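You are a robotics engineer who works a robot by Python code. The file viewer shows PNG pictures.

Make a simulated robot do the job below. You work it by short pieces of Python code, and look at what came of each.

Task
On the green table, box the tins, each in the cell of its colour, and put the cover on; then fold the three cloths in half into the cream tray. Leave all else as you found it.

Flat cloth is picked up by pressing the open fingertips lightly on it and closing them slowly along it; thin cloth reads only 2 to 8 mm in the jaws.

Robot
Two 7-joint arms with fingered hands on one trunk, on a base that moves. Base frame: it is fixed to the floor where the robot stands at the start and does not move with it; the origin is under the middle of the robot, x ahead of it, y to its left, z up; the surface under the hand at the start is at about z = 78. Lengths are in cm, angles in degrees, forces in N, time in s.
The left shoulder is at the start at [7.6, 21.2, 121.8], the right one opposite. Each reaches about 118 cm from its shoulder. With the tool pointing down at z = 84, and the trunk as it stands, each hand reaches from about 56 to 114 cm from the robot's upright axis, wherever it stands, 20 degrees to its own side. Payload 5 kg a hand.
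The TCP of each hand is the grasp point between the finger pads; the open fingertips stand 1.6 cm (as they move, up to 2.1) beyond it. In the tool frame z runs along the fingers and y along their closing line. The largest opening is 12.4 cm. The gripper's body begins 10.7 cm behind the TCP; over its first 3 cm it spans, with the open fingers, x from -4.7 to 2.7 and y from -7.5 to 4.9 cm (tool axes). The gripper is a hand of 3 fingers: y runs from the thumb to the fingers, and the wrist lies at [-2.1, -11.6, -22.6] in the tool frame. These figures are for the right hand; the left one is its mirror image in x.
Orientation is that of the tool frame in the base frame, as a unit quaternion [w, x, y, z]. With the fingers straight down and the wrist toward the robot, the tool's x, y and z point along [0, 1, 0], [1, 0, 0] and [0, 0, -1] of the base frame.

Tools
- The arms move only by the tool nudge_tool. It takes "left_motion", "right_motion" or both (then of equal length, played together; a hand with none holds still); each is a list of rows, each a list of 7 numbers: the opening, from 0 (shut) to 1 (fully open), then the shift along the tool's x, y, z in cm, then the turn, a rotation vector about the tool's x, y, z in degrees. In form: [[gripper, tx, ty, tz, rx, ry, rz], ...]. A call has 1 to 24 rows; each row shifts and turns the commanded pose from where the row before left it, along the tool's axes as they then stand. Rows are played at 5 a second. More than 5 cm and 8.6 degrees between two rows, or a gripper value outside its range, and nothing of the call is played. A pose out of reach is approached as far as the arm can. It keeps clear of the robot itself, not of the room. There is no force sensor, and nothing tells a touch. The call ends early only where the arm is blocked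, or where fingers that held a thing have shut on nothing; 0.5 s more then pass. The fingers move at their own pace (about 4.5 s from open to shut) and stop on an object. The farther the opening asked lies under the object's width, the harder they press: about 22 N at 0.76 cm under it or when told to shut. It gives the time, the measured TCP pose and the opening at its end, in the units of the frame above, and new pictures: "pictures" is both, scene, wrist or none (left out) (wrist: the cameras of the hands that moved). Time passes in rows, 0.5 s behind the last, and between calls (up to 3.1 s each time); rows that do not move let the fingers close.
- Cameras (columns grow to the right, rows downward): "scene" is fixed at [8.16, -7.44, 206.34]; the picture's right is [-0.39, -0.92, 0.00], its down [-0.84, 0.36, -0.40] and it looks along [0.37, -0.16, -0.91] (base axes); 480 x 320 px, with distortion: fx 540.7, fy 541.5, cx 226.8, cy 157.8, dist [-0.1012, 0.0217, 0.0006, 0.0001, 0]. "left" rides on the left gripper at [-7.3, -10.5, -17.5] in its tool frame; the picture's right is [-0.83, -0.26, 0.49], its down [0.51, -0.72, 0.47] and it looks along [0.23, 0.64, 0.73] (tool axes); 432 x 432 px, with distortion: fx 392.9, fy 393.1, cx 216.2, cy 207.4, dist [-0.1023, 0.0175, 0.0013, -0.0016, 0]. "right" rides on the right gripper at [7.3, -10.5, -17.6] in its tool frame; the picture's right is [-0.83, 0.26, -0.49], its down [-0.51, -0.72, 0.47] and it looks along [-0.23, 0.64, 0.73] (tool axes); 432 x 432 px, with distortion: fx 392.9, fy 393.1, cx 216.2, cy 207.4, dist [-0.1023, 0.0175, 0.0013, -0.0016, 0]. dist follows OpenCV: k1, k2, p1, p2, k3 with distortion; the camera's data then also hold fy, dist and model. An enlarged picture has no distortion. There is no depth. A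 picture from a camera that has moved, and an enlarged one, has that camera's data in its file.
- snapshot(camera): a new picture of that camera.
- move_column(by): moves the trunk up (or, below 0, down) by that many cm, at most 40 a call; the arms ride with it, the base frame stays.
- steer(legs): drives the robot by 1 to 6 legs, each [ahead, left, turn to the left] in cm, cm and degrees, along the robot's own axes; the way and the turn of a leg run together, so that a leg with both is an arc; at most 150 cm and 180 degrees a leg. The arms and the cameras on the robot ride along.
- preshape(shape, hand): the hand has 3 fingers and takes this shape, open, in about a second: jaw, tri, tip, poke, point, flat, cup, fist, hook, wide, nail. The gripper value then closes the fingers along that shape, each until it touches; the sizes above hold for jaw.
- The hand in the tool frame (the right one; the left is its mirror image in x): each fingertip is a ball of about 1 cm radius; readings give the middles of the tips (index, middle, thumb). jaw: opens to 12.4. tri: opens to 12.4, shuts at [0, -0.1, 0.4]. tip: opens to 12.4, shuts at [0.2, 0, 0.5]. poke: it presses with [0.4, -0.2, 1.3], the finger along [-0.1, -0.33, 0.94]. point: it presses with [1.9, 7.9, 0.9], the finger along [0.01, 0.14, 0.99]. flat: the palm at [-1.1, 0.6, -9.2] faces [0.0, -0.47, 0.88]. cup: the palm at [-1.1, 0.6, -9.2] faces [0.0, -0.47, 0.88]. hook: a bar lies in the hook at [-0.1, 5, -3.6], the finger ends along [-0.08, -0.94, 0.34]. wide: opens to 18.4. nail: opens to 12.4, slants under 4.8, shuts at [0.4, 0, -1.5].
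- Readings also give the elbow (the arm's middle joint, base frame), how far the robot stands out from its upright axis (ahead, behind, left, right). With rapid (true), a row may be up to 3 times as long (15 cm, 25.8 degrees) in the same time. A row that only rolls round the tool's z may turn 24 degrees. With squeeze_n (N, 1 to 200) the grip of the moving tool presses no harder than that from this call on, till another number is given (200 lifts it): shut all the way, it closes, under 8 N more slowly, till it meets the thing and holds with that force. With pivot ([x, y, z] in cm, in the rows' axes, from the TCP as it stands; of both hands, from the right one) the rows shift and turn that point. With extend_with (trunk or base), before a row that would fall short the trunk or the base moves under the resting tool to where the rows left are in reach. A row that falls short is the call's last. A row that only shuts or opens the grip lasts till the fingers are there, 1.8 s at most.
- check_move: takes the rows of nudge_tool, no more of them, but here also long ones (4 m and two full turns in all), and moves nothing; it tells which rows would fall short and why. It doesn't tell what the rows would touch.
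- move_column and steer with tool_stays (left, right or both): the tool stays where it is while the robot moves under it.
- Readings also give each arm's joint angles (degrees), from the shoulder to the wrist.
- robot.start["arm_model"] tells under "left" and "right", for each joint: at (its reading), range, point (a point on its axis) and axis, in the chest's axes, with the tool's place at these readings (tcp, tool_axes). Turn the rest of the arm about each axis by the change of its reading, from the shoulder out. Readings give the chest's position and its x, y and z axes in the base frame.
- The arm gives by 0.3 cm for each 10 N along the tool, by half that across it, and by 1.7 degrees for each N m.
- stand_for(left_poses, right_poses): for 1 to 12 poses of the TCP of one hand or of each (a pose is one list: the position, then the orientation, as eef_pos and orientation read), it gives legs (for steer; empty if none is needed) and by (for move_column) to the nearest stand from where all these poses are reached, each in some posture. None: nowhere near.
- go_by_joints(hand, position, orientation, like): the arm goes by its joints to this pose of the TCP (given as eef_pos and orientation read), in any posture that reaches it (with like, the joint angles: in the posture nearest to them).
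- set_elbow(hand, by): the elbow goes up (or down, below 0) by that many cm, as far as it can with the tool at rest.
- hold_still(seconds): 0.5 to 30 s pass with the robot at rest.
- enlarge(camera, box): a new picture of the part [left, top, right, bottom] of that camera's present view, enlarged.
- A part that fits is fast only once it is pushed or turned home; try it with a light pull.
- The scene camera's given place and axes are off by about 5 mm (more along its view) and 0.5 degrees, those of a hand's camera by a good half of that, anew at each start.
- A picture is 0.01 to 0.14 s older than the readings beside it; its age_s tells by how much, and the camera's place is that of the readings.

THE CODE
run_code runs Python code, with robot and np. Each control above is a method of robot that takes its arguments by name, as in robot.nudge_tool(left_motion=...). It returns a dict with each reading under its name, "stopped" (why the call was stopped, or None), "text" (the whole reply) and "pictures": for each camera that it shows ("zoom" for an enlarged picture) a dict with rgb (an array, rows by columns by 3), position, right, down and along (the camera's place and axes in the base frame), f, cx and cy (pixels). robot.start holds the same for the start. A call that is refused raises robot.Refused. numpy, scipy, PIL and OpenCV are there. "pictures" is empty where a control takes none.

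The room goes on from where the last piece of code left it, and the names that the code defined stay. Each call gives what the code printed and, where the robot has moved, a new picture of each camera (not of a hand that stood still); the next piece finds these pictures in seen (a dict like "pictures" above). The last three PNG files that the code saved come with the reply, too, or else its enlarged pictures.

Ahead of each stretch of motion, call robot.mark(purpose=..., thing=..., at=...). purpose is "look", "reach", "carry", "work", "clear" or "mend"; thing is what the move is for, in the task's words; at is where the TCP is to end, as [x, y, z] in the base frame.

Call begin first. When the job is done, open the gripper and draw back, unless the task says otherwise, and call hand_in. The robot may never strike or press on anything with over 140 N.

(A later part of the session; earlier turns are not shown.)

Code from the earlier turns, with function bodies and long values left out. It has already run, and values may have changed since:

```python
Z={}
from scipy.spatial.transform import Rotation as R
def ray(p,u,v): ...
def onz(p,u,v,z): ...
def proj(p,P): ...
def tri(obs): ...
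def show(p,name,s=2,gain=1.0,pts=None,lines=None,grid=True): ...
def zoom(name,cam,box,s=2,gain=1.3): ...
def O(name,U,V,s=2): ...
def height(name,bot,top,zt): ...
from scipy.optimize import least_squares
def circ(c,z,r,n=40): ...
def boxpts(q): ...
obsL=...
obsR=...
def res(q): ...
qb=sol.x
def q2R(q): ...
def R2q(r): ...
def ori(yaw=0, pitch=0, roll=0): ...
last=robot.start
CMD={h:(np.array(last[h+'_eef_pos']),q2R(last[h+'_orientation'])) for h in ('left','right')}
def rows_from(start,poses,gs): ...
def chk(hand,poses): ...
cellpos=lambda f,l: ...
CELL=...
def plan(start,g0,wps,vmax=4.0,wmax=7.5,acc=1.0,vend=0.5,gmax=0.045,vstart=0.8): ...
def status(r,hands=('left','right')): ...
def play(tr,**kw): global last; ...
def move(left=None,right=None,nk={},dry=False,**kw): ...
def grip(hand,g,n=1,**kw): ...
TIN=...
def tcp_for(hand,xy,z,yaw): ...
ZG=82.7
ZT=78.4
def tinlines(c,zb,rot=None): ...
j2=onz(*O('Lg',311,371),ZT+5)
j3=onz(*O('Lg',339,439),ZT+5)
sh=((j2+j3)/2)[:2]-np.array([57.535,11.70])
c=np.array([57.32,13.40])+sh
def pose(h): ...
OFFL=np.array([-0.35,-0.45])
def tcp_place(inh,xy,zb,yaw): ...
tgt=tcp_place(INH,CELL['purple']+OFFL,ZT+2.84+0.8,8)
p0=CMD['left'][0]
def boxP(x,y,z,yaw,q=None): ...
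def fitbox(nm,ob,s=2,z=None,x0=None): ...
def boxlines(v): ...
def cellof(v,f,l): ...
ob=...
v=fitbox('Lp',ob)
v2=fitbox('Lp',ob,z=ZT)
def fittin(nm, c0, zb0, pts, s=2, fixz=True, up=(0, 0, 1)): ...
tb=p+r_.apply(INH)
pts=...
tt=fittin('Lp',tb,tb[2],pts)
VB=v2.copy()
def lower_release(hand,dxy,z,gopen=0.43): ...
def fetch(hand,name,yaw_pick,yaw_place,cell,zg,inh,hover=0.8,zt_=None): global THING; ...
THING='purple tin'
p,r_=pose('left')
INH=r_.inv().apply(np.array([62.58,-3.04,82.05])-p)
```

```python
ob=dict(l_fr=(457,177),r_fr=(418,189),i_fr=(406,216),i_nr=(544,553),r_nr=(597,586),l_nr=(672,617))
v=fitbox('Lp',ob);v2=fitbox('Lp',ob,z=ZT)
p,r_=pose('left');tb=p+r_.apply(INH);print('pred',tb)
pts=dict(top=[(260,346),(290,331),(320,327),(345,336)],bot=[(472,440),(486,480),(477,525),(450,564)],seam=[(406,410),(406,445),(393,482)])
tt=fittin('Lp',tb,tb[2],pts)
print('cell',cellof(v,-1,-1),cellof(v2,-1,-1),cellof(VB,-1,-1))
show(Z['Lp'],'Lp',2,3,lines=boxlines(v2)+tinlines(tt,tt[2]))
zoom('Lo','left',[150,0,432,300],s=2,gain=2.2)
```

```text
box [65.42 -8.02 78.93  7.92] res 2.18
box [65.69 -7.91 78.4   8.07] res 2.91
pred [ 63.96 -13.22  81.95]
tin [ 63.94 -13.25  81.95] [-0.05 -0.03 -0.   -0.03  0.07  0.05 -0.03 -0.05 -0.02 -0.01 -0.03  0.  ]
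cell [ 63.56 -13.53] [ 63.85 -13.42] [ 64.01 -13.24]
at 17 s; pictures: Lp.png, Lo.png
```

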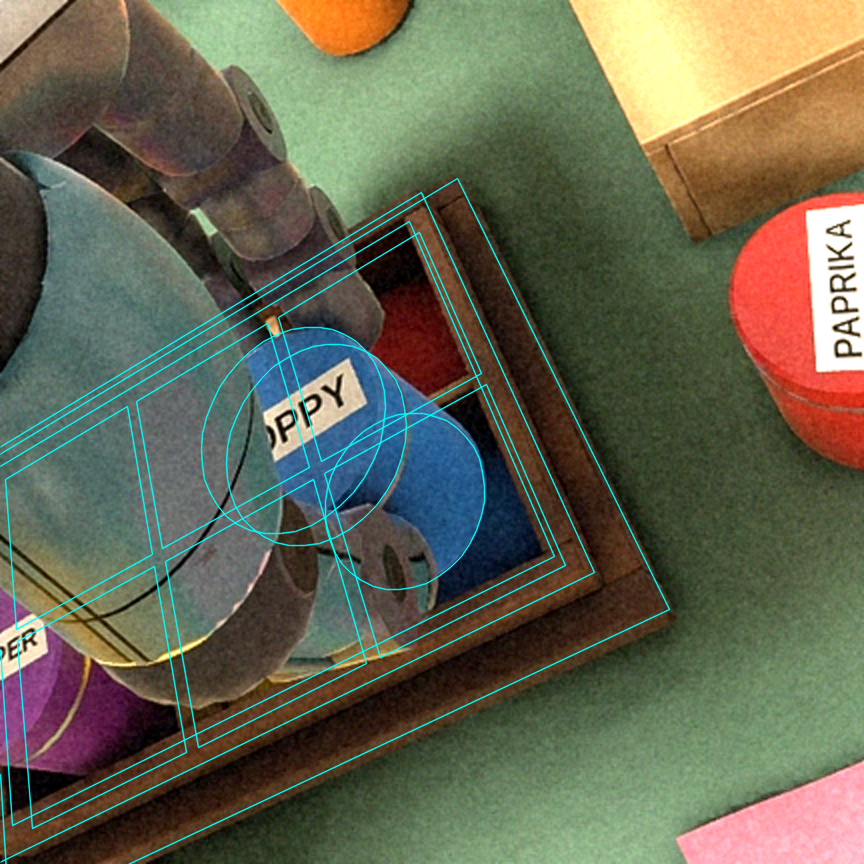

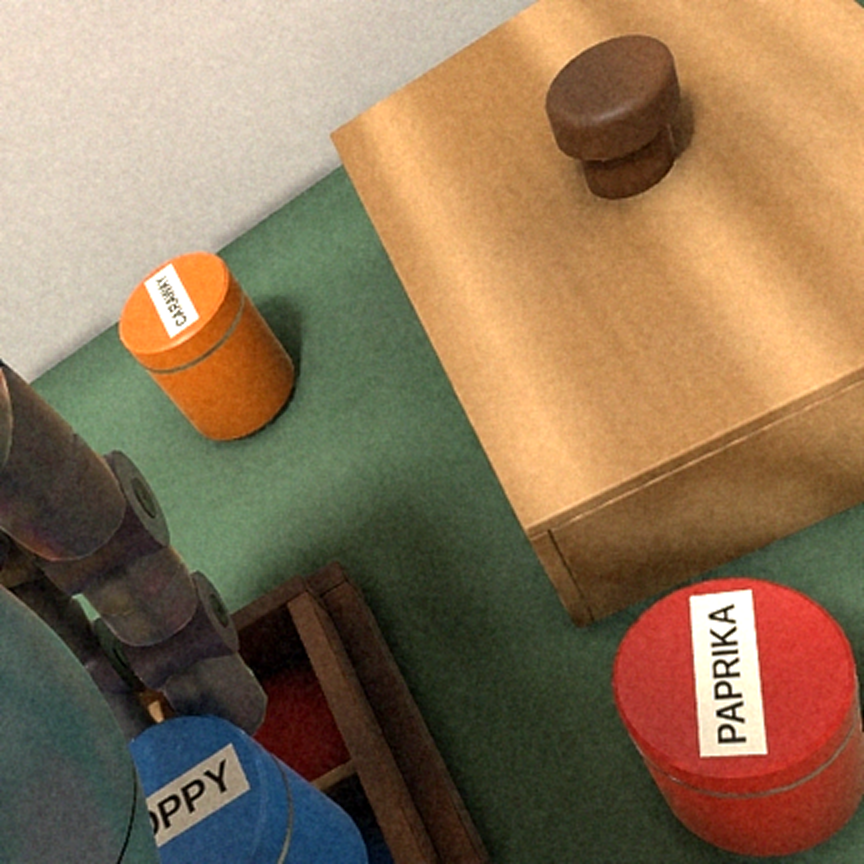

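```python
Z['Lp_blue']=Z['Lp']
OBS=[('boxL',3,obsL,0),('boxR',3,obsR,0),
('Lq',2,dict(d_l=(347,325),d_r=(553,222),rd_fl=(500,100),rd_fr=(657,8),bl_fl=(595,255),bl_fr=(778,154),y_fl=(400,357),y_fr=(560,270),g_fr=(473,119)),1),
('L1b',2,dict(l_fl=(380,337),r_fl=(427,290),i_fl=(476,287),o_fr=(720,228),i_nl=(846,644)),2),
('Lb',2,dict(l_fl=(421,362),r_fl=(510,322),i_fl=(596,332)),3),
('Lp_blue',2,dict(l_fr=(457,177),r_fr=(418,189),i_fr=(406,216),i_nr=(544,553),r_nr=(597,586),l_nr=(672,617)),4)]
def res(x):
    q=x[:14];r=[];offs=x[14:26].reshape(4,3);vl=x[26:30]
    for nm,s,ob,i in OBS:
        Pp=boxP(q[0],q[1],78,q[2],q) if i==0 else boxP(*(vl[:3]+offs[i-1]),vl[3],q)
        for k,(U,V) in ob.items(): r+=list((proj(Z[nm],Pp[k])[0]-O(nm,U,V,s)[1:])*(1 if i==0 else .7))
    return r+list(offs.ravel()*8)
so=least_squares(res,np.r_[qb,np.zeros(12),VB],loss='soft_l1')
print(dict(zip('cx,cy,yaw,A,B,hl,a2,b2,hr,t,p,hd,hf,s'.split(','),so.x[:14].round(2).tolist())),so.x[14:26].reshape(4,3),so.x[26:],np.std(so.fun))
qb=so.x[:14];VB=so.x[26:].copy()
vv=VB.copy();vv[:3]+=so.x[23:26];print(cellof(vv,-1,-1))
print('orange',onz(*O('Lo',172,301),ZT+5),'red',onz(*O('Lo',728,672),ZT+5),'cover',onz(*O('Lo',330,133),ZT+4.7),onz(*O('Lo',528,531),ZT+4.7),onz(*O('Lo',578,626),ZT))
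d=cellof(vv,-1,-1)-tt[:2];print(d)
if np.abs(d).max()<0.3:
    lower_release('left',d,83.25)
    fetch('left','yellow',4,8,cellof(VB,-1,0),ZG,INH,hover=1.0)
    zoom('Lp','left',[130,110,432,412],s=2,gain=3)
```

```text
{'cx': 66.42, 'cy': -7.25, 'yaw': 8.16, 'A': 9.16, 'B': 6.58, 'hl': 1.39, 'a2': 8.29, 'b2': 5.66, 'hr': 2.8, 't': 0.68, 'p': 5.2, 'hd': 2.06, 'hf': 0.53, 's': 2.17} [[ 0.07  0.01 -0.04]
 [ 0.02  0.08 -0.05]
 [ 0.    0.03  0.01]
 [-0.11 -0.16  0.08]] [65.79 -7.72 78.57  7.35] 0.752697289871235
[ 63.78 -13.36]
orange [ 83.65 -13.92  83.4 ] red [ 64.24 -23.65  83.4 ] cover [ 87.83 -20.6   83.1 ] [ 69.42 -21.32  83.1 ] [ 69.38 -21.32  78.4 ]
[-0.16 -0.12]
rows 4
t 18.3 stopped: None
left [ 63.66 -13.58  83.3 ] err [-0.05  0.07  0.05] [-0.15 -0.17 -0.3 ] gap 3.36 tips [[-0.9, 2.58, 0.54], [1.61, 2.6, 0.46], [0.02, -2.95, 0.38]] elbow [46.69, 29.69, 95.19] J [83.5, 14.4, -74.1, 111.0, 20.5, -105.7, 84.0]
t 19.8 stopped: None
left [ 63.67 -13.58  83.27] err [-0.04  0.07  0.02] [-0.15 -0.17 -0.3 ] gap 5.22 tips [[-0.8, 3.63, 0.55], [1.6, 3.55, 0.51], [0.0, -3.77, 0.42]] elbow [46.69, 29.69, 95.19] J [83.5, 14.4, -74.1, 111.0, 20.5, -105.7, 84.0]
rows 12
t 22.5 stopped: None
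left [65.57  7.08 82.64] err [-0.05  0.04 -0.06] [-0.16 -0.01 -0.03] gap 5.92 tips [[-0.81, 4.01, 0.45], [1.56, 3.99, 0.53], [-0.04, -4.14, 0.47]] elbow [38.5, 49.31, 98.1] J [79.4, 39.9, -67.2, 122.3, 26.5, -91.7, 73.4]
t 23.8 stopped: None
left [65.58  7.06 82.64] err [-0.04  0.02 -0.06] [-0.16 -0.01 -0.03] gap 3.42 tips [[-0.86, 2.75, 0.56], [1.52, 2.58, 0.47], [-0.03, -2.76, 0.34]] elbow [38.5, 49.31, 98.1] J [79.4, 39.9, -67.1, 122.3, 26.5, -91.7, 73.4]
rows 11
t 26.5 stopped: None
left [63.04 -8.33 86.44] err [-0.03  0.01 -0.05] [ 0.06  0.25 -0.13] gap 3.39 tips [[-0.86, 2.75, 0.56], [1.65, 2.58, 0.5], [-0.03, -2.76, 0.34]] elbow [46.4, 34.51, 96.78] J [84.6, 20.2, -71.6, 117.4, 24.1, -107.7, 83.0]
at 26 s; pictures: scene, left, Lp.png
```

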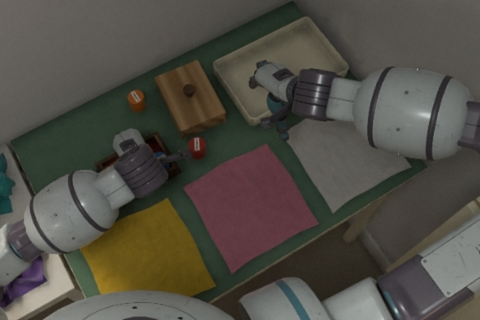

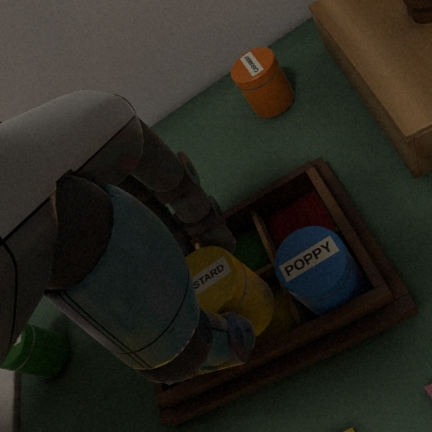

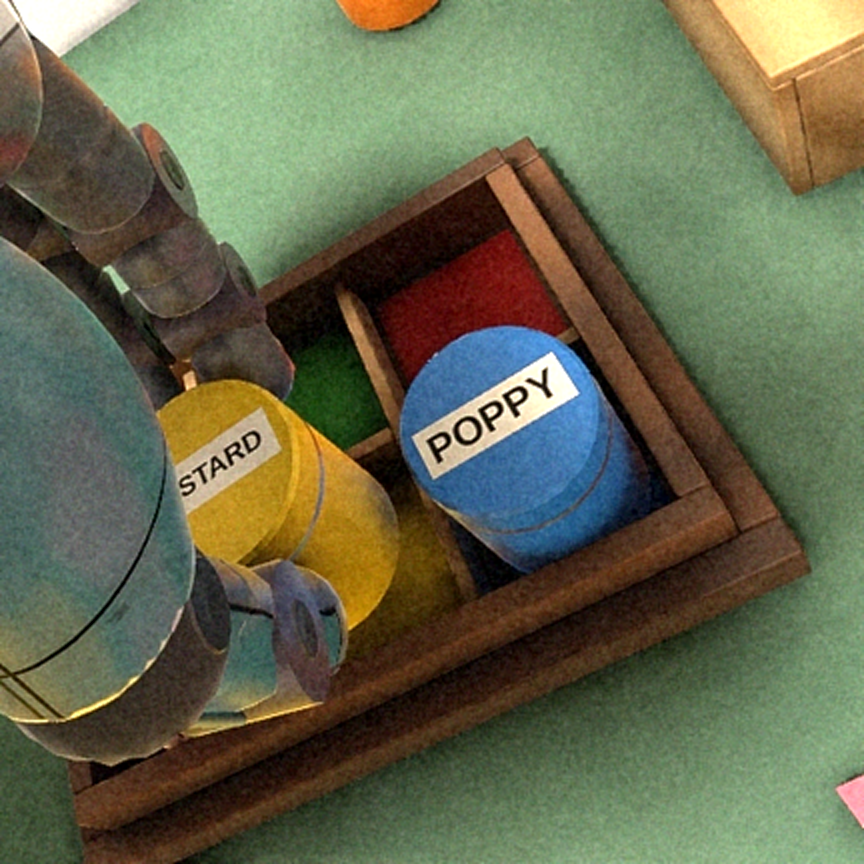

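```python
Z['Lp_yellow']=Z['Lp']
ob=dict(l_fr=(527,137),r_fr=(496,148),i_fr=(485,178),i_nr=(679,496),r_nr=(735,523),l_nr=(808,560),rd_fr=(509,230),rd_fl=(380,311))
v2=fitbox('Lp',ob,z=ZT+.1)
p,r_=pose('left');tb=p+r_.apply(INH);print('pred',tb)
pts=dict(top=[(170,401),(195,386),(225,380),(252,386)],bot=[(386,495),(399,535),(391,580),(362,620)],seam=[(320,455),(321,495),(305,538)])
tt=fittin('Lp',tb,tb[2],pts)
d=cellof(v2,-1,0)-tt[:2];print(d,'blue top',onz(*O('Lp',496,415),ZT+5.6))
show(Z['Lp'],'Lp_o',2,3,lines=boxlines(v2)+tinlines(tt,tt[2]))
if np.abs(d).max()<0.3:
    lower_release('left',d,83.25)
    fetch('left','green',-15,-37.5,cellof(v2,1,0),ZG,INH,hover=1.0)
    zoom('Lp','left',[100,110,422,432],s=2,gain=3)
```

```text
box [65.8  -7.75 78.5   7.59] res 1.58
pred [63.16 -8.03 82.19]
tin [63.24 -8.12 82.19] [-0.03 -0.   -0.01 -0.03  0.03  0.02 -0.01 -0.02  0.02 -0.   -0.04  0.  ]
[-0.01  0.03] blue top [ 63.85 -13.37  84.  ]
rows 4
t 27.6 stopped: None
left [62.98 -8.37 83.26] err [-0.08 -0.06  0.01] [ 0.06  0.25 -0.13] gap 3.39 tips [[-0.95, 2.54, 0.48], [1.65, 2.58, 0.5], [-0.03, -2.76, 0.34]] elbow [45.3, 34.82, 95.4] J [82.4, 20.6, -73.1, 116.2, 21.5, -105.2, 83.2]
t 29.0 stopped: None
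left [62.98 -8.36 83.26] err [-0.08 -0.05  0.01] [ 0.06  0.25 -0.13] gap 5.19 tips [[-0.93, 3.53, 0.52], [1.57, 3.62, 0.4], [0.0, -3.7, 0.3]] elbow [45.3, 34.82, 95.4] J [82.4, 20.6, -73.0, 116.2, 21.5, -105.2, 83.2]
rows 13
t 31.9 stopped: None
left [66.6  13.36 82.66] err [-0.02  0.   -0.04] [-0.34 -0.12 -0.11] gap 5.86 tips [[-0.93, 3.92, 0.46], [1.63, 3.98, 0.49], [-0.03, -4.01, 0.36]] elbow [33.29, 56.51, 102.02] J [78.5, 51.4, -64.4, 121.7, 37.4, -71.4, 51.7]
t 33.3 stopped: None
left [66.59 13.36 82.65] err [-0.03  0.   -0.05] [-0.34 -0.12 -0.11] gap 3.42 tips [[-0.88, 2.6, 0.48], [1.55, 2.68, 0.33], [-0.01, -2.92, 0.42]] elbow [33.29, 56.51, 102.02] J [78.4, 51.4, -64.4, 121.7, 37.3, -71.4, 51.7]
rows 12
t 36.2 stopped: None
left [67.98 -7.51 86.49] err [-0.09 -0.01  0.  ] [ 0.    0.26 -0.04] gap 3.48 tips [[-0.83, 2.61, 0.51], [1.55, 2.68, 0.33], [-0.01, -2.92, 0.42]] elbow [45.4, 42.2, 100.91] J [88.2, 30.0, -69.9, 111.8, 44.5, -72.8, 37.9]
at 36 s; pictures: scene, left, Lp_o.png, Lp.png
```

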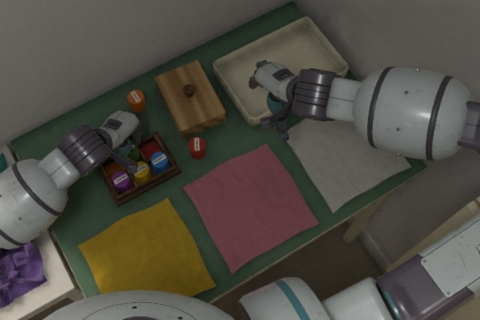

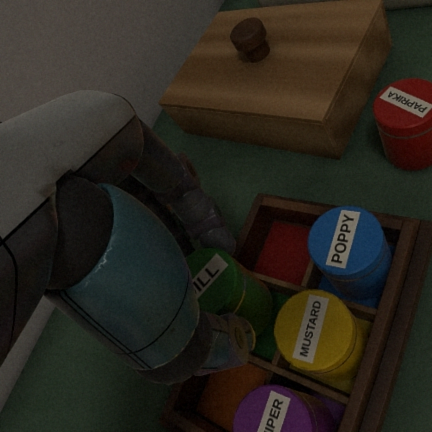

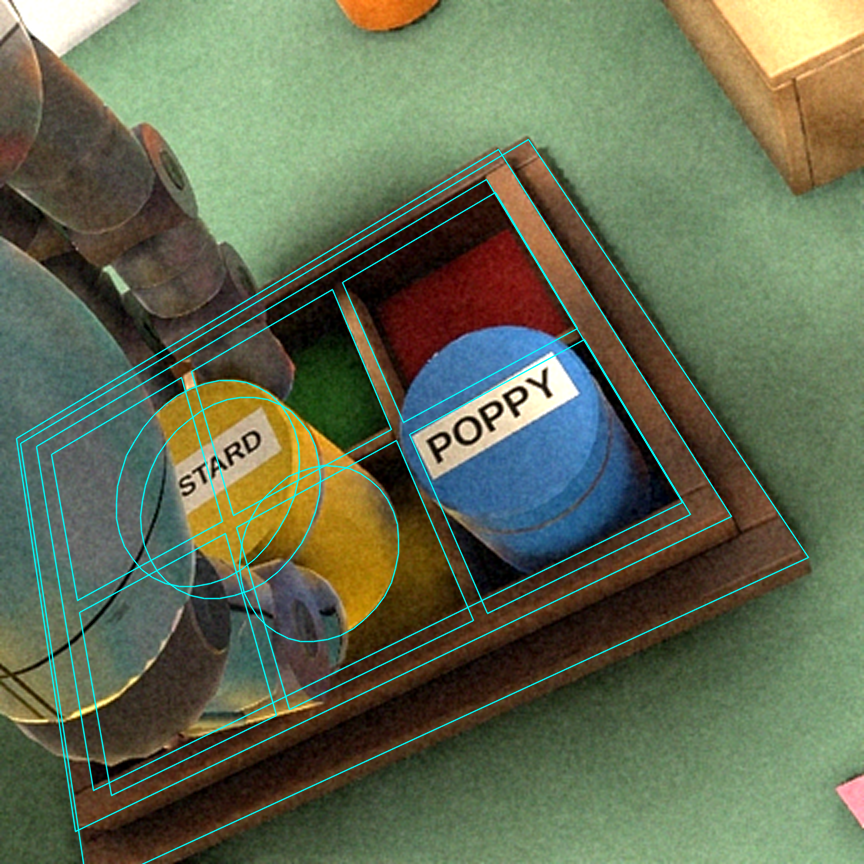

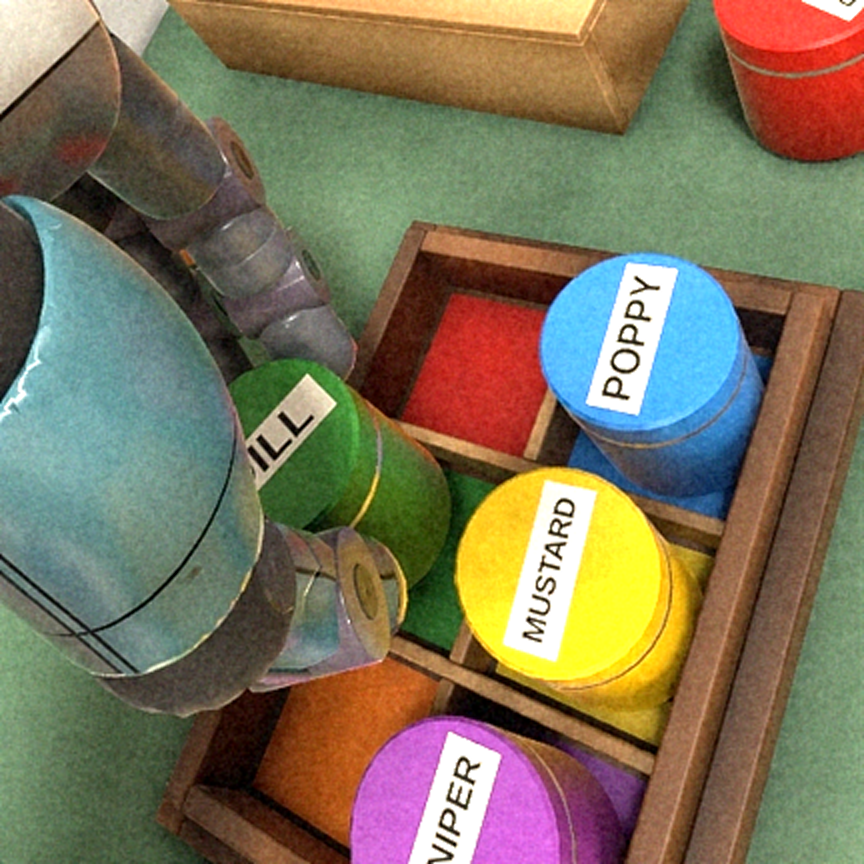

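```python
Z['Lp_green']=Z['Lp']
ob=dict(r_fr=(413,221),i_fr=(420,251),rd_fr=(452,292),r_nr=(838,288),r_fl=(157,817),i_fl=(192,785),d_l=(455,673),d_r=(531,463),o_fl=(254,785))
v=fitbox('Lp',ob);v2=fitbox('Lp',ob,z=ZT+.1)
p,r_=pose('left');tb=p+r_.apply(INH);print('pred',tb)
pts=dict(top=[(240,378),(262,365),(292,359),(320,365)],bot=[(440,470),(451,505),(443,545),(418,582)],seam=[(380,435),(379,475),(362,515)])
tt=fittin('Lp',tb,tb[2],pts)
d=cellof(v2,1,0)-tt[:2];print(d,cellof(v,1,0)-tt[:2])
for k,u in dict(blue=(636,338),yellow=(553,570)).items(): print(k,onz(*O('Lp',*u),ZT+5.6))
show(Z['Lp'],'Lp_o',2,3,lines=boxlines(v2)+tinlines(tt,tt[2]))
zoom('Lo','left',[150,0,432,200],s=2,gain=2.2)
```

```text
box [65.54 -7.86 78.89  7.58] res 2.0
box [65.74 -7.88 78.5   7.73] res 2.76
pred [68.27 -7.41 82.24]
tin [68.27 -7.4  82.24] [-0.04 -0.01 -0.    0.01 -0.01 -0.01 -0.05 -0.04  0.03  0.02  0.01  0.  ]
[ 0.05 -0.12] [-0.15 -0.12]
blue [ 63.65 -13.44  84.  ]
yellow [63.02 -8.23 84.  ]
at 36 s; pictures: Lp_o.png, Lo.png
```

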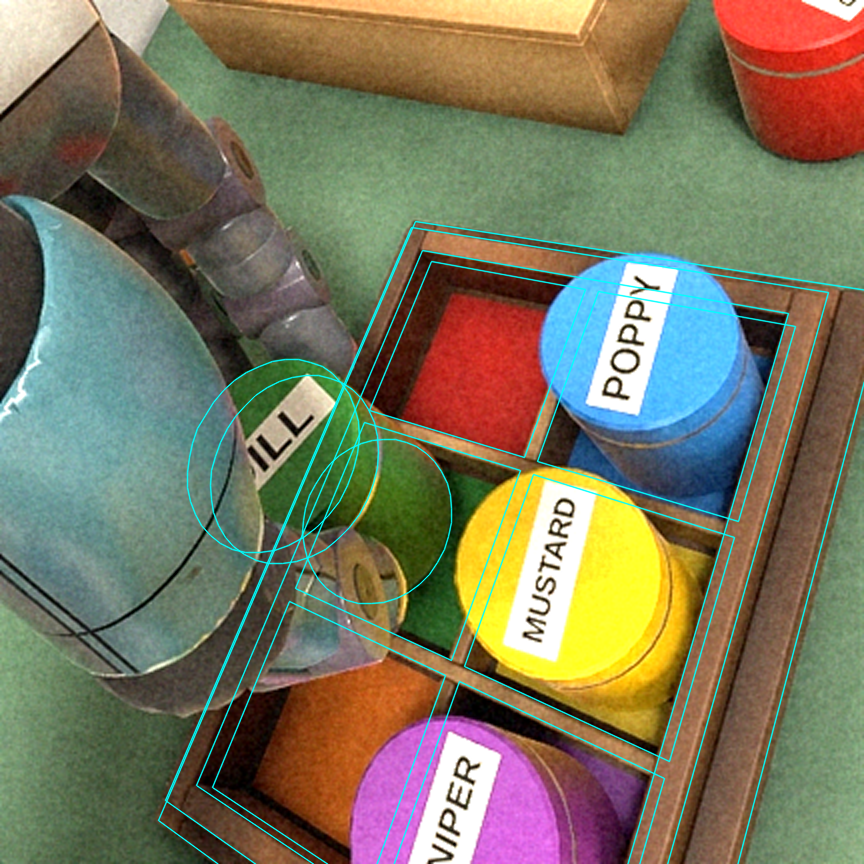

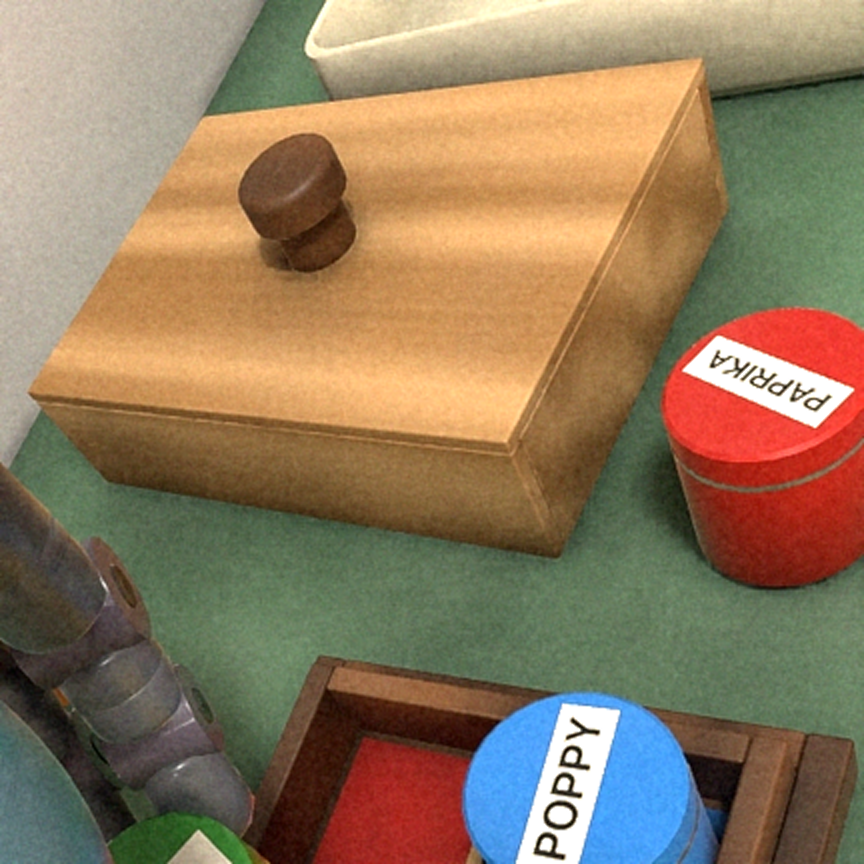

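```python
Z['Lo_green']=Z['Lo']
print('red',onz(*O('Lo',768,381),ZT+5),'cover',[onz(*O('Lo',*u),ZT+4.7) for u in [(29,393),(207,116),(703,58),(510,443)]])
def lower_release2(hand,d,z,yaw,inh,gopen=0.41):
    p,r=CMD[hand];tb=p+r.apply(inh);tb[:2]+=d
    q=tb-ori(yaw).apply(inh);mid=q.copy();mid[2]-=0.7;q[2]=z
    move(**{hand:[dict(p=mid,r=ori(yaw),rad=0.3),dict(p=q)]},vmax=1.2,vend=0.4,vstart=0.5)
    robot.mark(purpose='clear',thing=THING,at=list(q+[0,0,4]))
    grip(hand,gopen)
def fetch(hand,name,yaw_pick,yaw_place,cell,zg,inh,hover=0.8,zt_=None):
    global THING
    zt_=ZT if zt_ is None else zt_
    THING=name+' tin'
    g=tcp_for(hand,TIN[name],zg,yaw_pick);p0=CMD[hand][0]
    robot.mark(purpose='reach',thing=THING,at=list(g))
    move(**{hand:[dict(p=[p0[0],p0[1],max(p0[2],88.5)],rad=2.0),dict(p=[g[0],g[1],88.5],r=ori(yaw_pick),g=0.49,rad=2.5),dict(p=g,v=2.0)]},vmax=3.5)
    grip(hand,0.2,squeeze_n=10)
    tgt=tcp_place(inh,cell,zt_+2.84+hover,yaw_place)
    robot.mark(purpose='carry',thing=THING,at=list(tgt-[0,0,3.0]))
    move(**{hand:[dict(p=g+[0,0,7.8],rad=1.6),dict(p=[tgt[0],tgt[1],g[2]+7.8],r=ori(yaw_place),rad=1.4),dict(p=tgt,v=2.0)]},vmax=3.5)
lower_release2('left',[0.0,-0.12],83.25,-46,INH)
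zoom('Lq','left',[100,110,422,432],s=2,gain=3)
TIN['red']=[64.15,-23.7]
fetch('left','red',-55,-42.5,cellof(v2,1,-1),ZG,INH,hover=1.0)
zoom('Lp','left',[100,110,422,432],s=2,gain=3)
```

```text
red [ 64.09 -23.79  83.4 ] cover [array([ 87.68, -20.95,  83.1 ]), array([ 88.17, -34.03,  83.1 ]), array([ 69.91, -34.52,  83.1 ]), array([ 69.3 , -21.56,  83.1 ])]
rows 4
t 37.5 stopped: None
left [68.   -7.54 83.24] err [-0.06  0.04 -0.01] [-0.24  0.28  0.05] gap 3.51 tips [[-0.83, 2.61, 0.51], [1.55, 2.68, 0.33], [-0.01, -2.92, 0.42]] elbow [44.5, 42.8, 100.01] J [86.6, 30.9, -70.9, 108.9, 48.4, -66.0, 27.4]
t 38.8 stopped: None
left [68.   -7.55 83.22] err [-0.06  0.03 -0.03] [-0.19  0.17  0.05] gap 4.93 tips [[-0.89, 3.32, 0.55], [1.63, 3.53, 0.52], [0.0, -3.57, 0.37]] elbow [44.5, 42.8, 100.01] J [86.6, 30.8, -70.9, 108.9, 48.4, -66.0, 27.5]
rows 11
t 41.4 stopped: None
left [ 63.7  -23.8   82.67] err [-0.12  0.01 -0.03] [0.   0.   0.17] gap 5.97 tips [[-0.94, 3.98, 0.5], [1.59, 3.95, 0.54], [0.04, -4.11, 0.36]] elbow [48.89, 29.6, 98.89] J [88.6, 14.3, -76.2, 101.5, 45.4, -67.2, 28.1]
t 42.7 stopped: None
left [ 63.74 -23.79  82.63] err [-0.08  0.02 -0.07] [-0.03  0.11  0.17] gap 3.51 tips [[-0.95, 2.63, 0.54], [1.56, 2.71, 0.42], [0.03, -2.78, 0.29]] elbow [48.89, 29.6, 98.89] J [88.6, 14.3, -76.2, 101.5, 45.4, -67.2, 28.1]
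rows 10
t 45.1 stopped: None
left [ 68.66 -12.78  86.44] err [-0.04 -0.02 -0.05] [-0.1  -0.05 -0.21] gap 3.42 tips [[-0.95, 2.63, 0.54], [1.56, 2.71, 0.42], [0.0, -2.87, 0.36]] elbow [47.49, 37.88, 100.88] J [89.8, 24.5, -71.3, 106.9, 45.9, -71.1, 34.0]
at 45 s; pictures: scene, left, Lq.png, Lp.png
```

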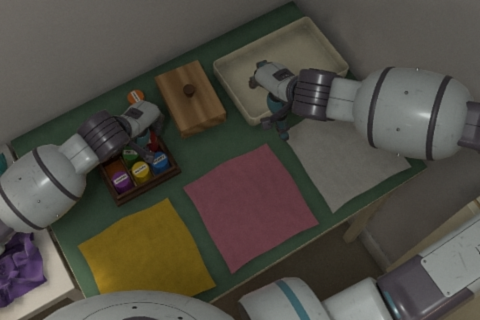

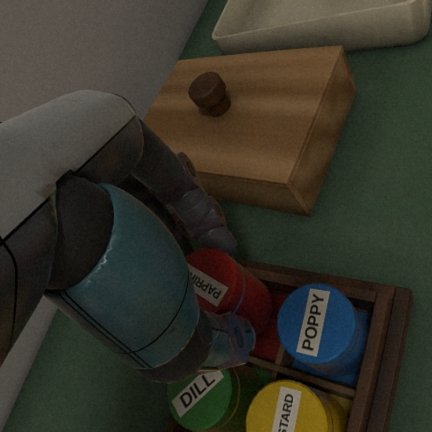

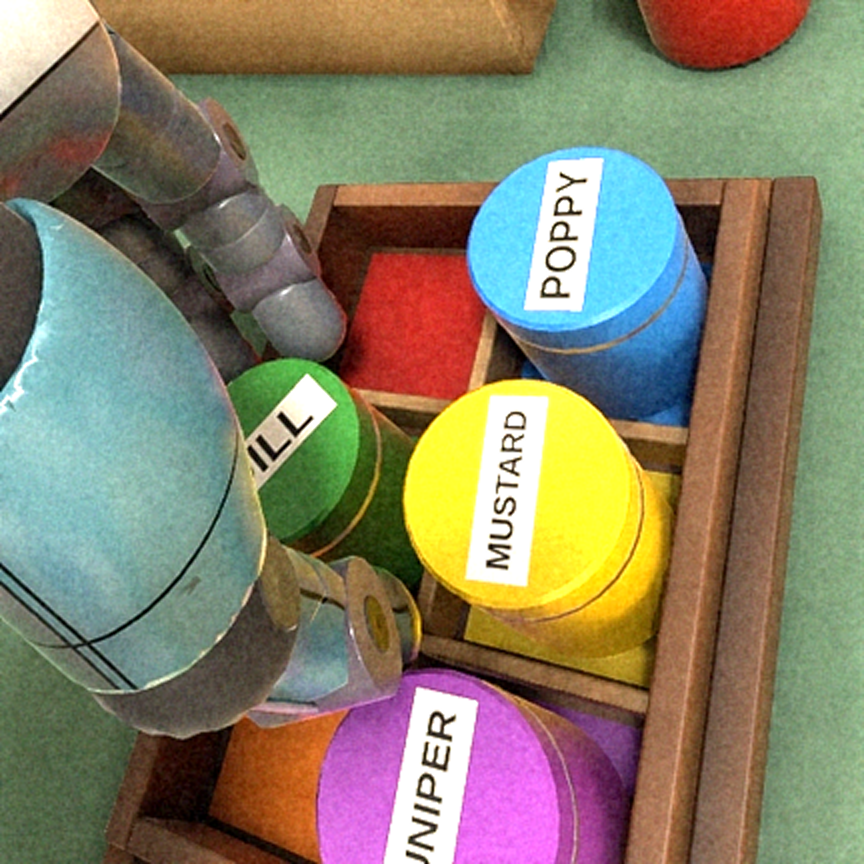

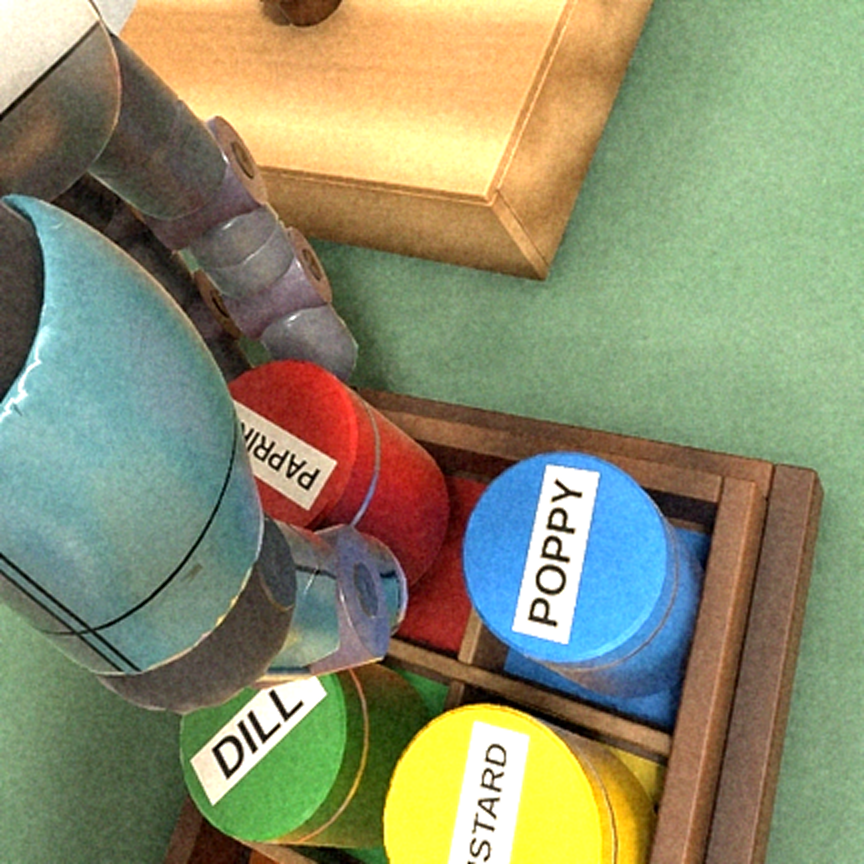

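```python
Z['Lp_red']=Z['Lp']
ob=dict(l_nr=(815,468),r_nr=(757,484),i_nr=(719,502),d_r=(463,672))
v2=fitbox('Lp',ob,z=ZT+.1);v3=fitbox('Lp',ob,z=ZT+.3)
p,r_=pose('left');tb=p+r_.apply(INH);print('pred',tb)
pts=dict(top=[(240,378),(262,366),(292,361),(320,367)],bot=[(438,470),(448,505),(440,545),(416,582)],seam=[(377,435),(376,475),(360,515)])
tt=fittin('Lp',tb,tb[2],pts)
d=cellof(v2,1,-1)-tt[:2];print(d,cellof(v3,1,-1)-tt[:2])
th=p+r_.apply(last['left_fingertips'][2]);print('thumb',th)
for k,u in dict(blue=(557,554),yellow=(490,820),green=(262,735)).items(): X=onz(*O('Lp',*u),ZT+5.6);print(k,X,np.linalg.norm(X[:2]-th[:2]))
print('div',onz(*O('Lp',463,672),ZT+2.2))
show(Z['Lp'],'Lp_o',2,3,lines=boxlines(v2)+tinlines(tt,tt[2]))
zoom('Lo','left',[150,0,432,220],s=2,gain=2.2);Z['Lo_red']=Z['Lo']
```

```text
box [65.72 -7.8  78.5   7.98] res 1.09
box [65.68 -7.77 78.7   7.87] res 1.33
pred [ 68.98 -12.71  82.19]
tin [ 69.01 -12.63  82.19] [-0.06 -0.03 -0.02  0.02  0.02 -0.02 -0.08 -0.06  0.04  0.02  0.02  0.  ]
[0.   0.04] [-0.04  0.07]
thumb [ 66.55 -10.83  86.07]
blue [ 63.68 -13.36  84.  ] 3.821719615225976
yellow [63.03 -8.39 84.  ] 4.28704210601885
green [68.22 -7.4  84.  ] 3.8157299117694246
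div [ 66.05 -10.4   80.6 ]
at 45 s; pictures: Lp_o.png, Lo.png
```

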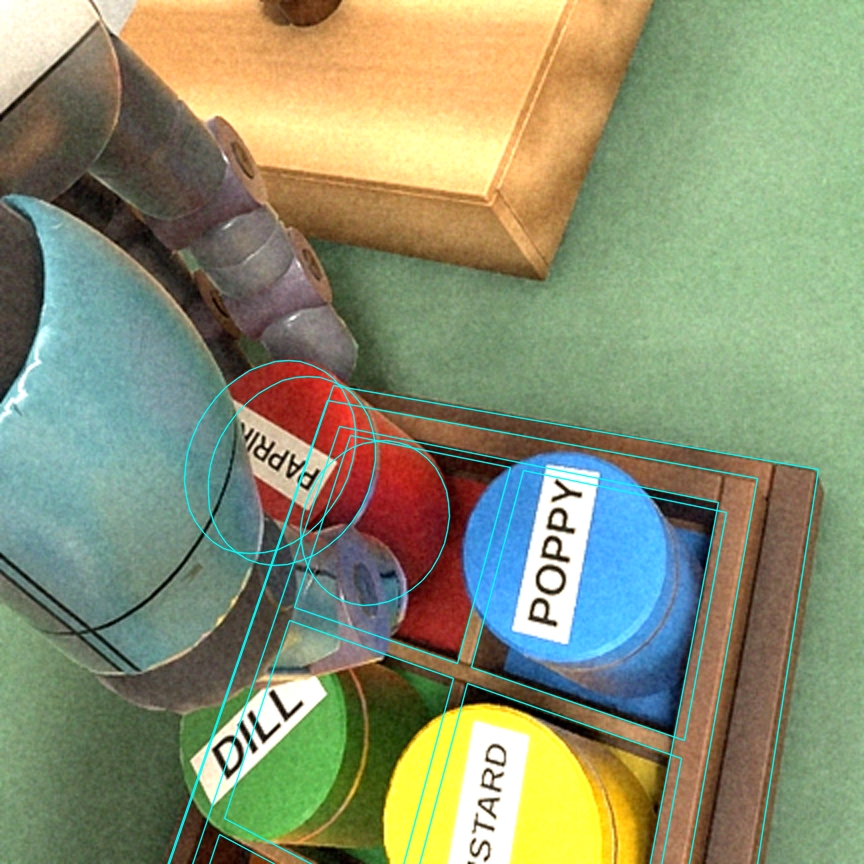

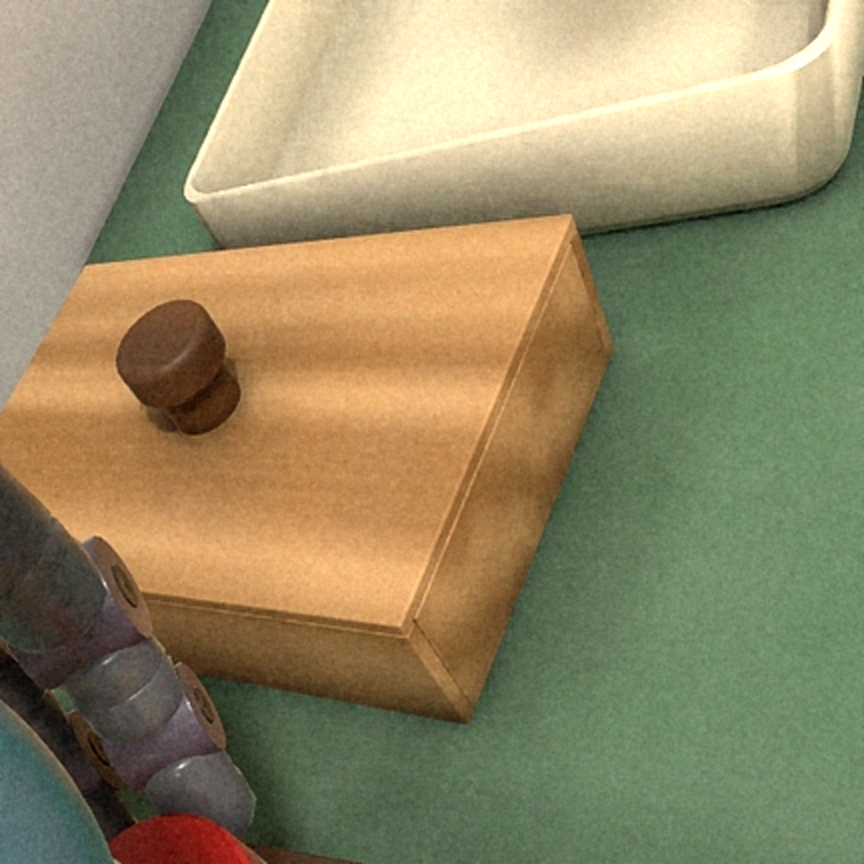

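```python
lower_release2('left',[0.0,0.05],83.25,-42.5,INH,gopen=0.40)
zoom('Lq','left',[100,110,422,432],s=2,gain=3)
p0=CMD['left'][0]
THING='orange tin'
g=tcp_for('right',[83.2,-14.25],88.3,45)
robot.mark(purpose='reach',thing=THING,at=[g[0],g[1],82.7])
r=move(left=[dict(p=p0+[0,0,8],rad=3),dict(p=[57,20,96],r=ori(-55),g=0.5)],
       right=[dict(p=[g[0]-3,g[1]-3,95],r=ori(40),g=0.58,rad=5),dict(p=g,r=ori(45),g=0.52)])
zoom('R1','right',[10,110,332,432],s=2,gain=1.8)
zoom('box2','scene',[90,130,195,210],gain=1.6)
```

```text
rows 4
t 46.3 stopped: None
left [ 68.61 -12.77  83.28] err [-0.09 -0.06  0.03] [-0.1  -0.05 -0.21] gap 3.42 tips [[-0.95, 2.63, 0.54], [1.56, 2.71, 0.42], [0.0, -2.87, 0.36]] elbow [46.58, 37.89, 99.32] J [87.5, 24.5, -72.2, 105.8, 43.6, -68.9, 33.6]
t 47.6 stopped: None
left [ 68.63 -12.65  83.16] err [-0.07  0.06 -0.09] [-0.1  -0.05 -0.11] gap 4.76 tips [[-0.93, 3.52, 0.49], [1.55, 3.37, 0.56], [0.01, -3.59, 0.43]] elbow [46.5, 38.01, 99.29] J [87.4, 24.6, -72.2, 105.7, 43.6, -68.8, 33.5]
rows 15
t 51.1 stopped: None
left [56.99 19.98 95.92] err [-0.01 -0.02 -0.08] [ 0.07 -0.22  0.17] gap 6.12 tips [[-0.77, 3.96, 0.53], [1.59, 3.99, 0.46], [-0.01, -4.23, 0.53]] elbow [24.69, 65.09, 113.11] J [85.8, 70.2, -57.7, 130.0, 81.3, -60.5, 1.5]
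right [ 82.86 -14.    88.27] err [-0.01  0.07 -0.03] [-0.15 -0.06 -0.03] gap 6.5 tips [[0.7, 4.1, 0.49], [-1.54, 4.11, 0.36], [0.02, -4.42, 0.4]] elbow [45.81, -48.61, 131.31] J [-44.0, 141.8, 49.8, 91.4, 104.9, -24.2, -0.7]
at 51 s; pictures: scene, right, left, Lq.png, R1.png, box2.png
```

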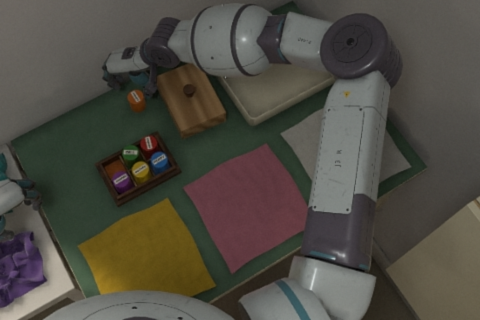

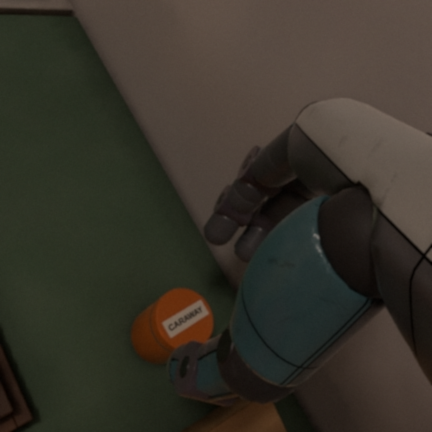

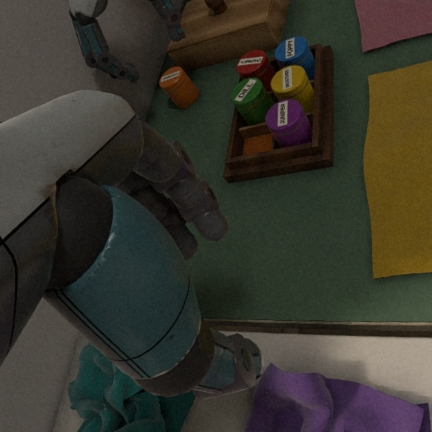

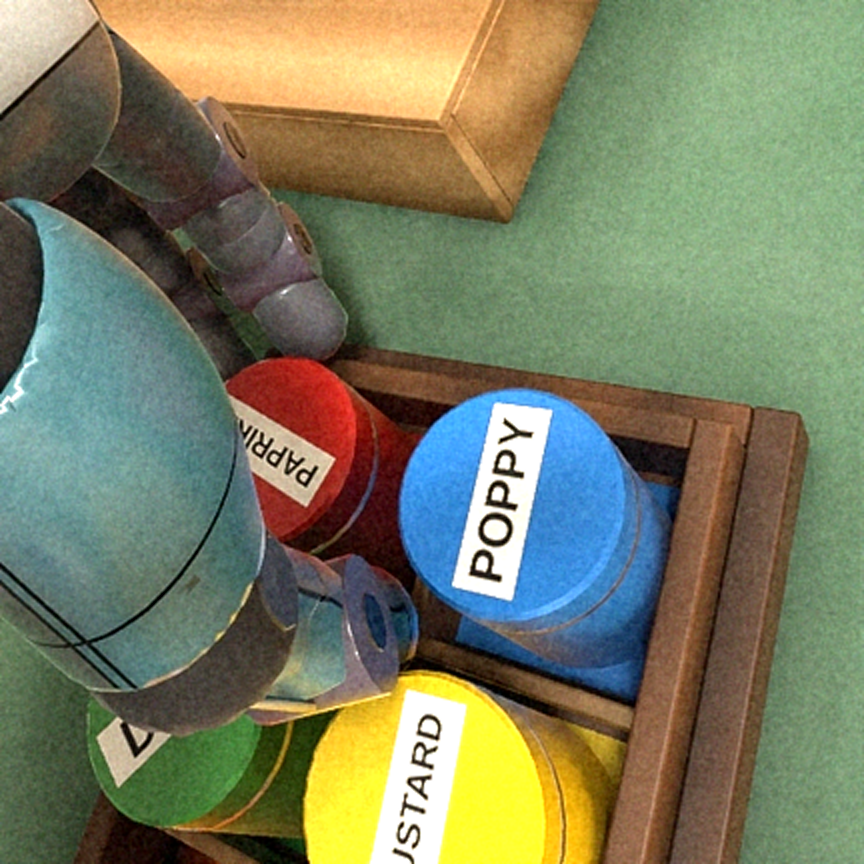

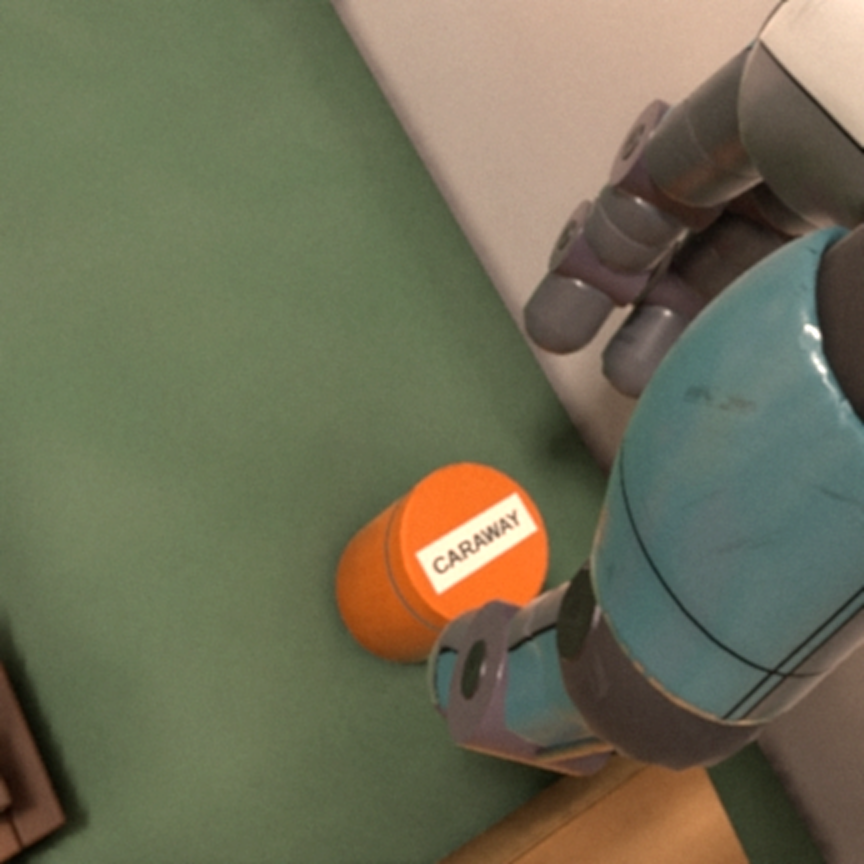

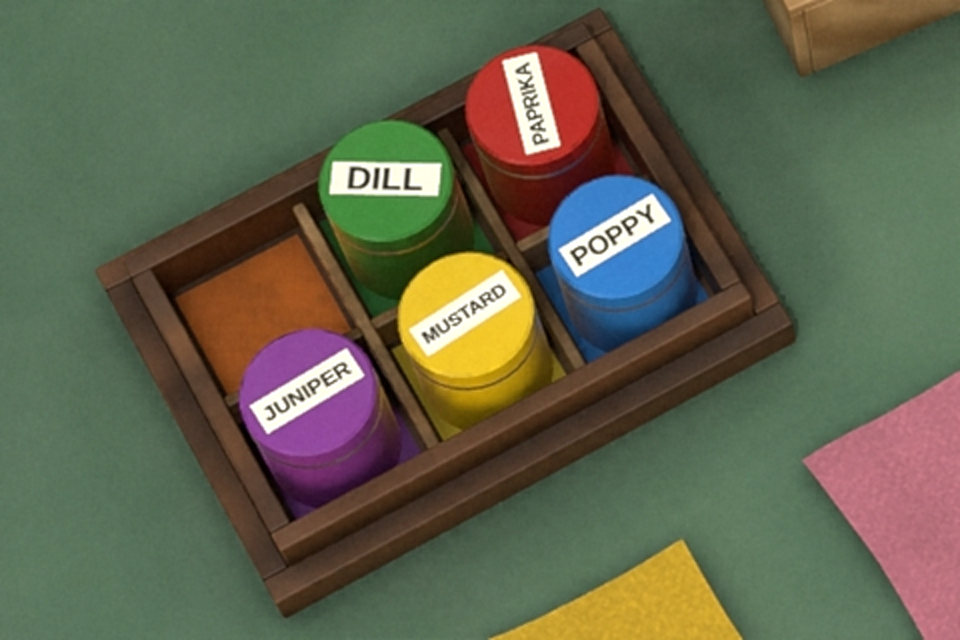

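```python
for a,b in [((116,67),(516,492)),((150,88),(538,528)),((70,126),(415,554)),((104,145),(438,595))]:
    X,e=tri([O('Rc',*a),O('R1',*b)]);print(X,np.round(e,2))
for z in (83,83.2,83.4): print(onz(*O('R1',476.5,542),z))
# fingertip check of the camera's mounting
p,r_=pose('right')
tips=[p+r_.apply(t) for t in last['right_fingertips']]
print((proj(Z['R1'],tips)+.5)*2-.5)
zoom('Lw','left',[130,0,350,190],s=2,gain=2.4)
print('left cam sees orange',proj(Z['Lw'],[[83.65,-13.92,83.4]])*2, 'tips',proj(Z['Lw'],tips)*2)
pl=robot.snapshot(camera='left')['pictures']['left']
zoom('Lw2','left',[60,0,210,115],s=2,gain=2.4)
show(Z['Lw2'],'Lw2',2,2.4,pts=tips+[[83.65,-13.92,83.4]])
show(Z['R1'],'R1',2,1.8,pts=tips)
```

```text
[ 84.82 -13.59  82.98] [0.03 0.03]
[ 85.19 -14.63  82.7 ] [0.06 0.06]
[ 81.49 -14.13  82.95] [0.04 0.04]
[ 81.67 -15.2   82.89] [0.09 0.09]
[ 83.19 -14.44  83.  ]
[ 83.07 -14.45  83.2 ]
[ 82.96 -14.47  83.4 ]
[[574.08 310.79]
 [652.19 353.54]
 [492.29 669.9 ]]
left cam sees orange [[157.71 377.95]] tips [[ 28.31 368.93]
 [ 10.66 343.36]
 [194.99 205.4 ]]
at 51 s; pictures: Lw.png, Lw2.png, R1.png
```

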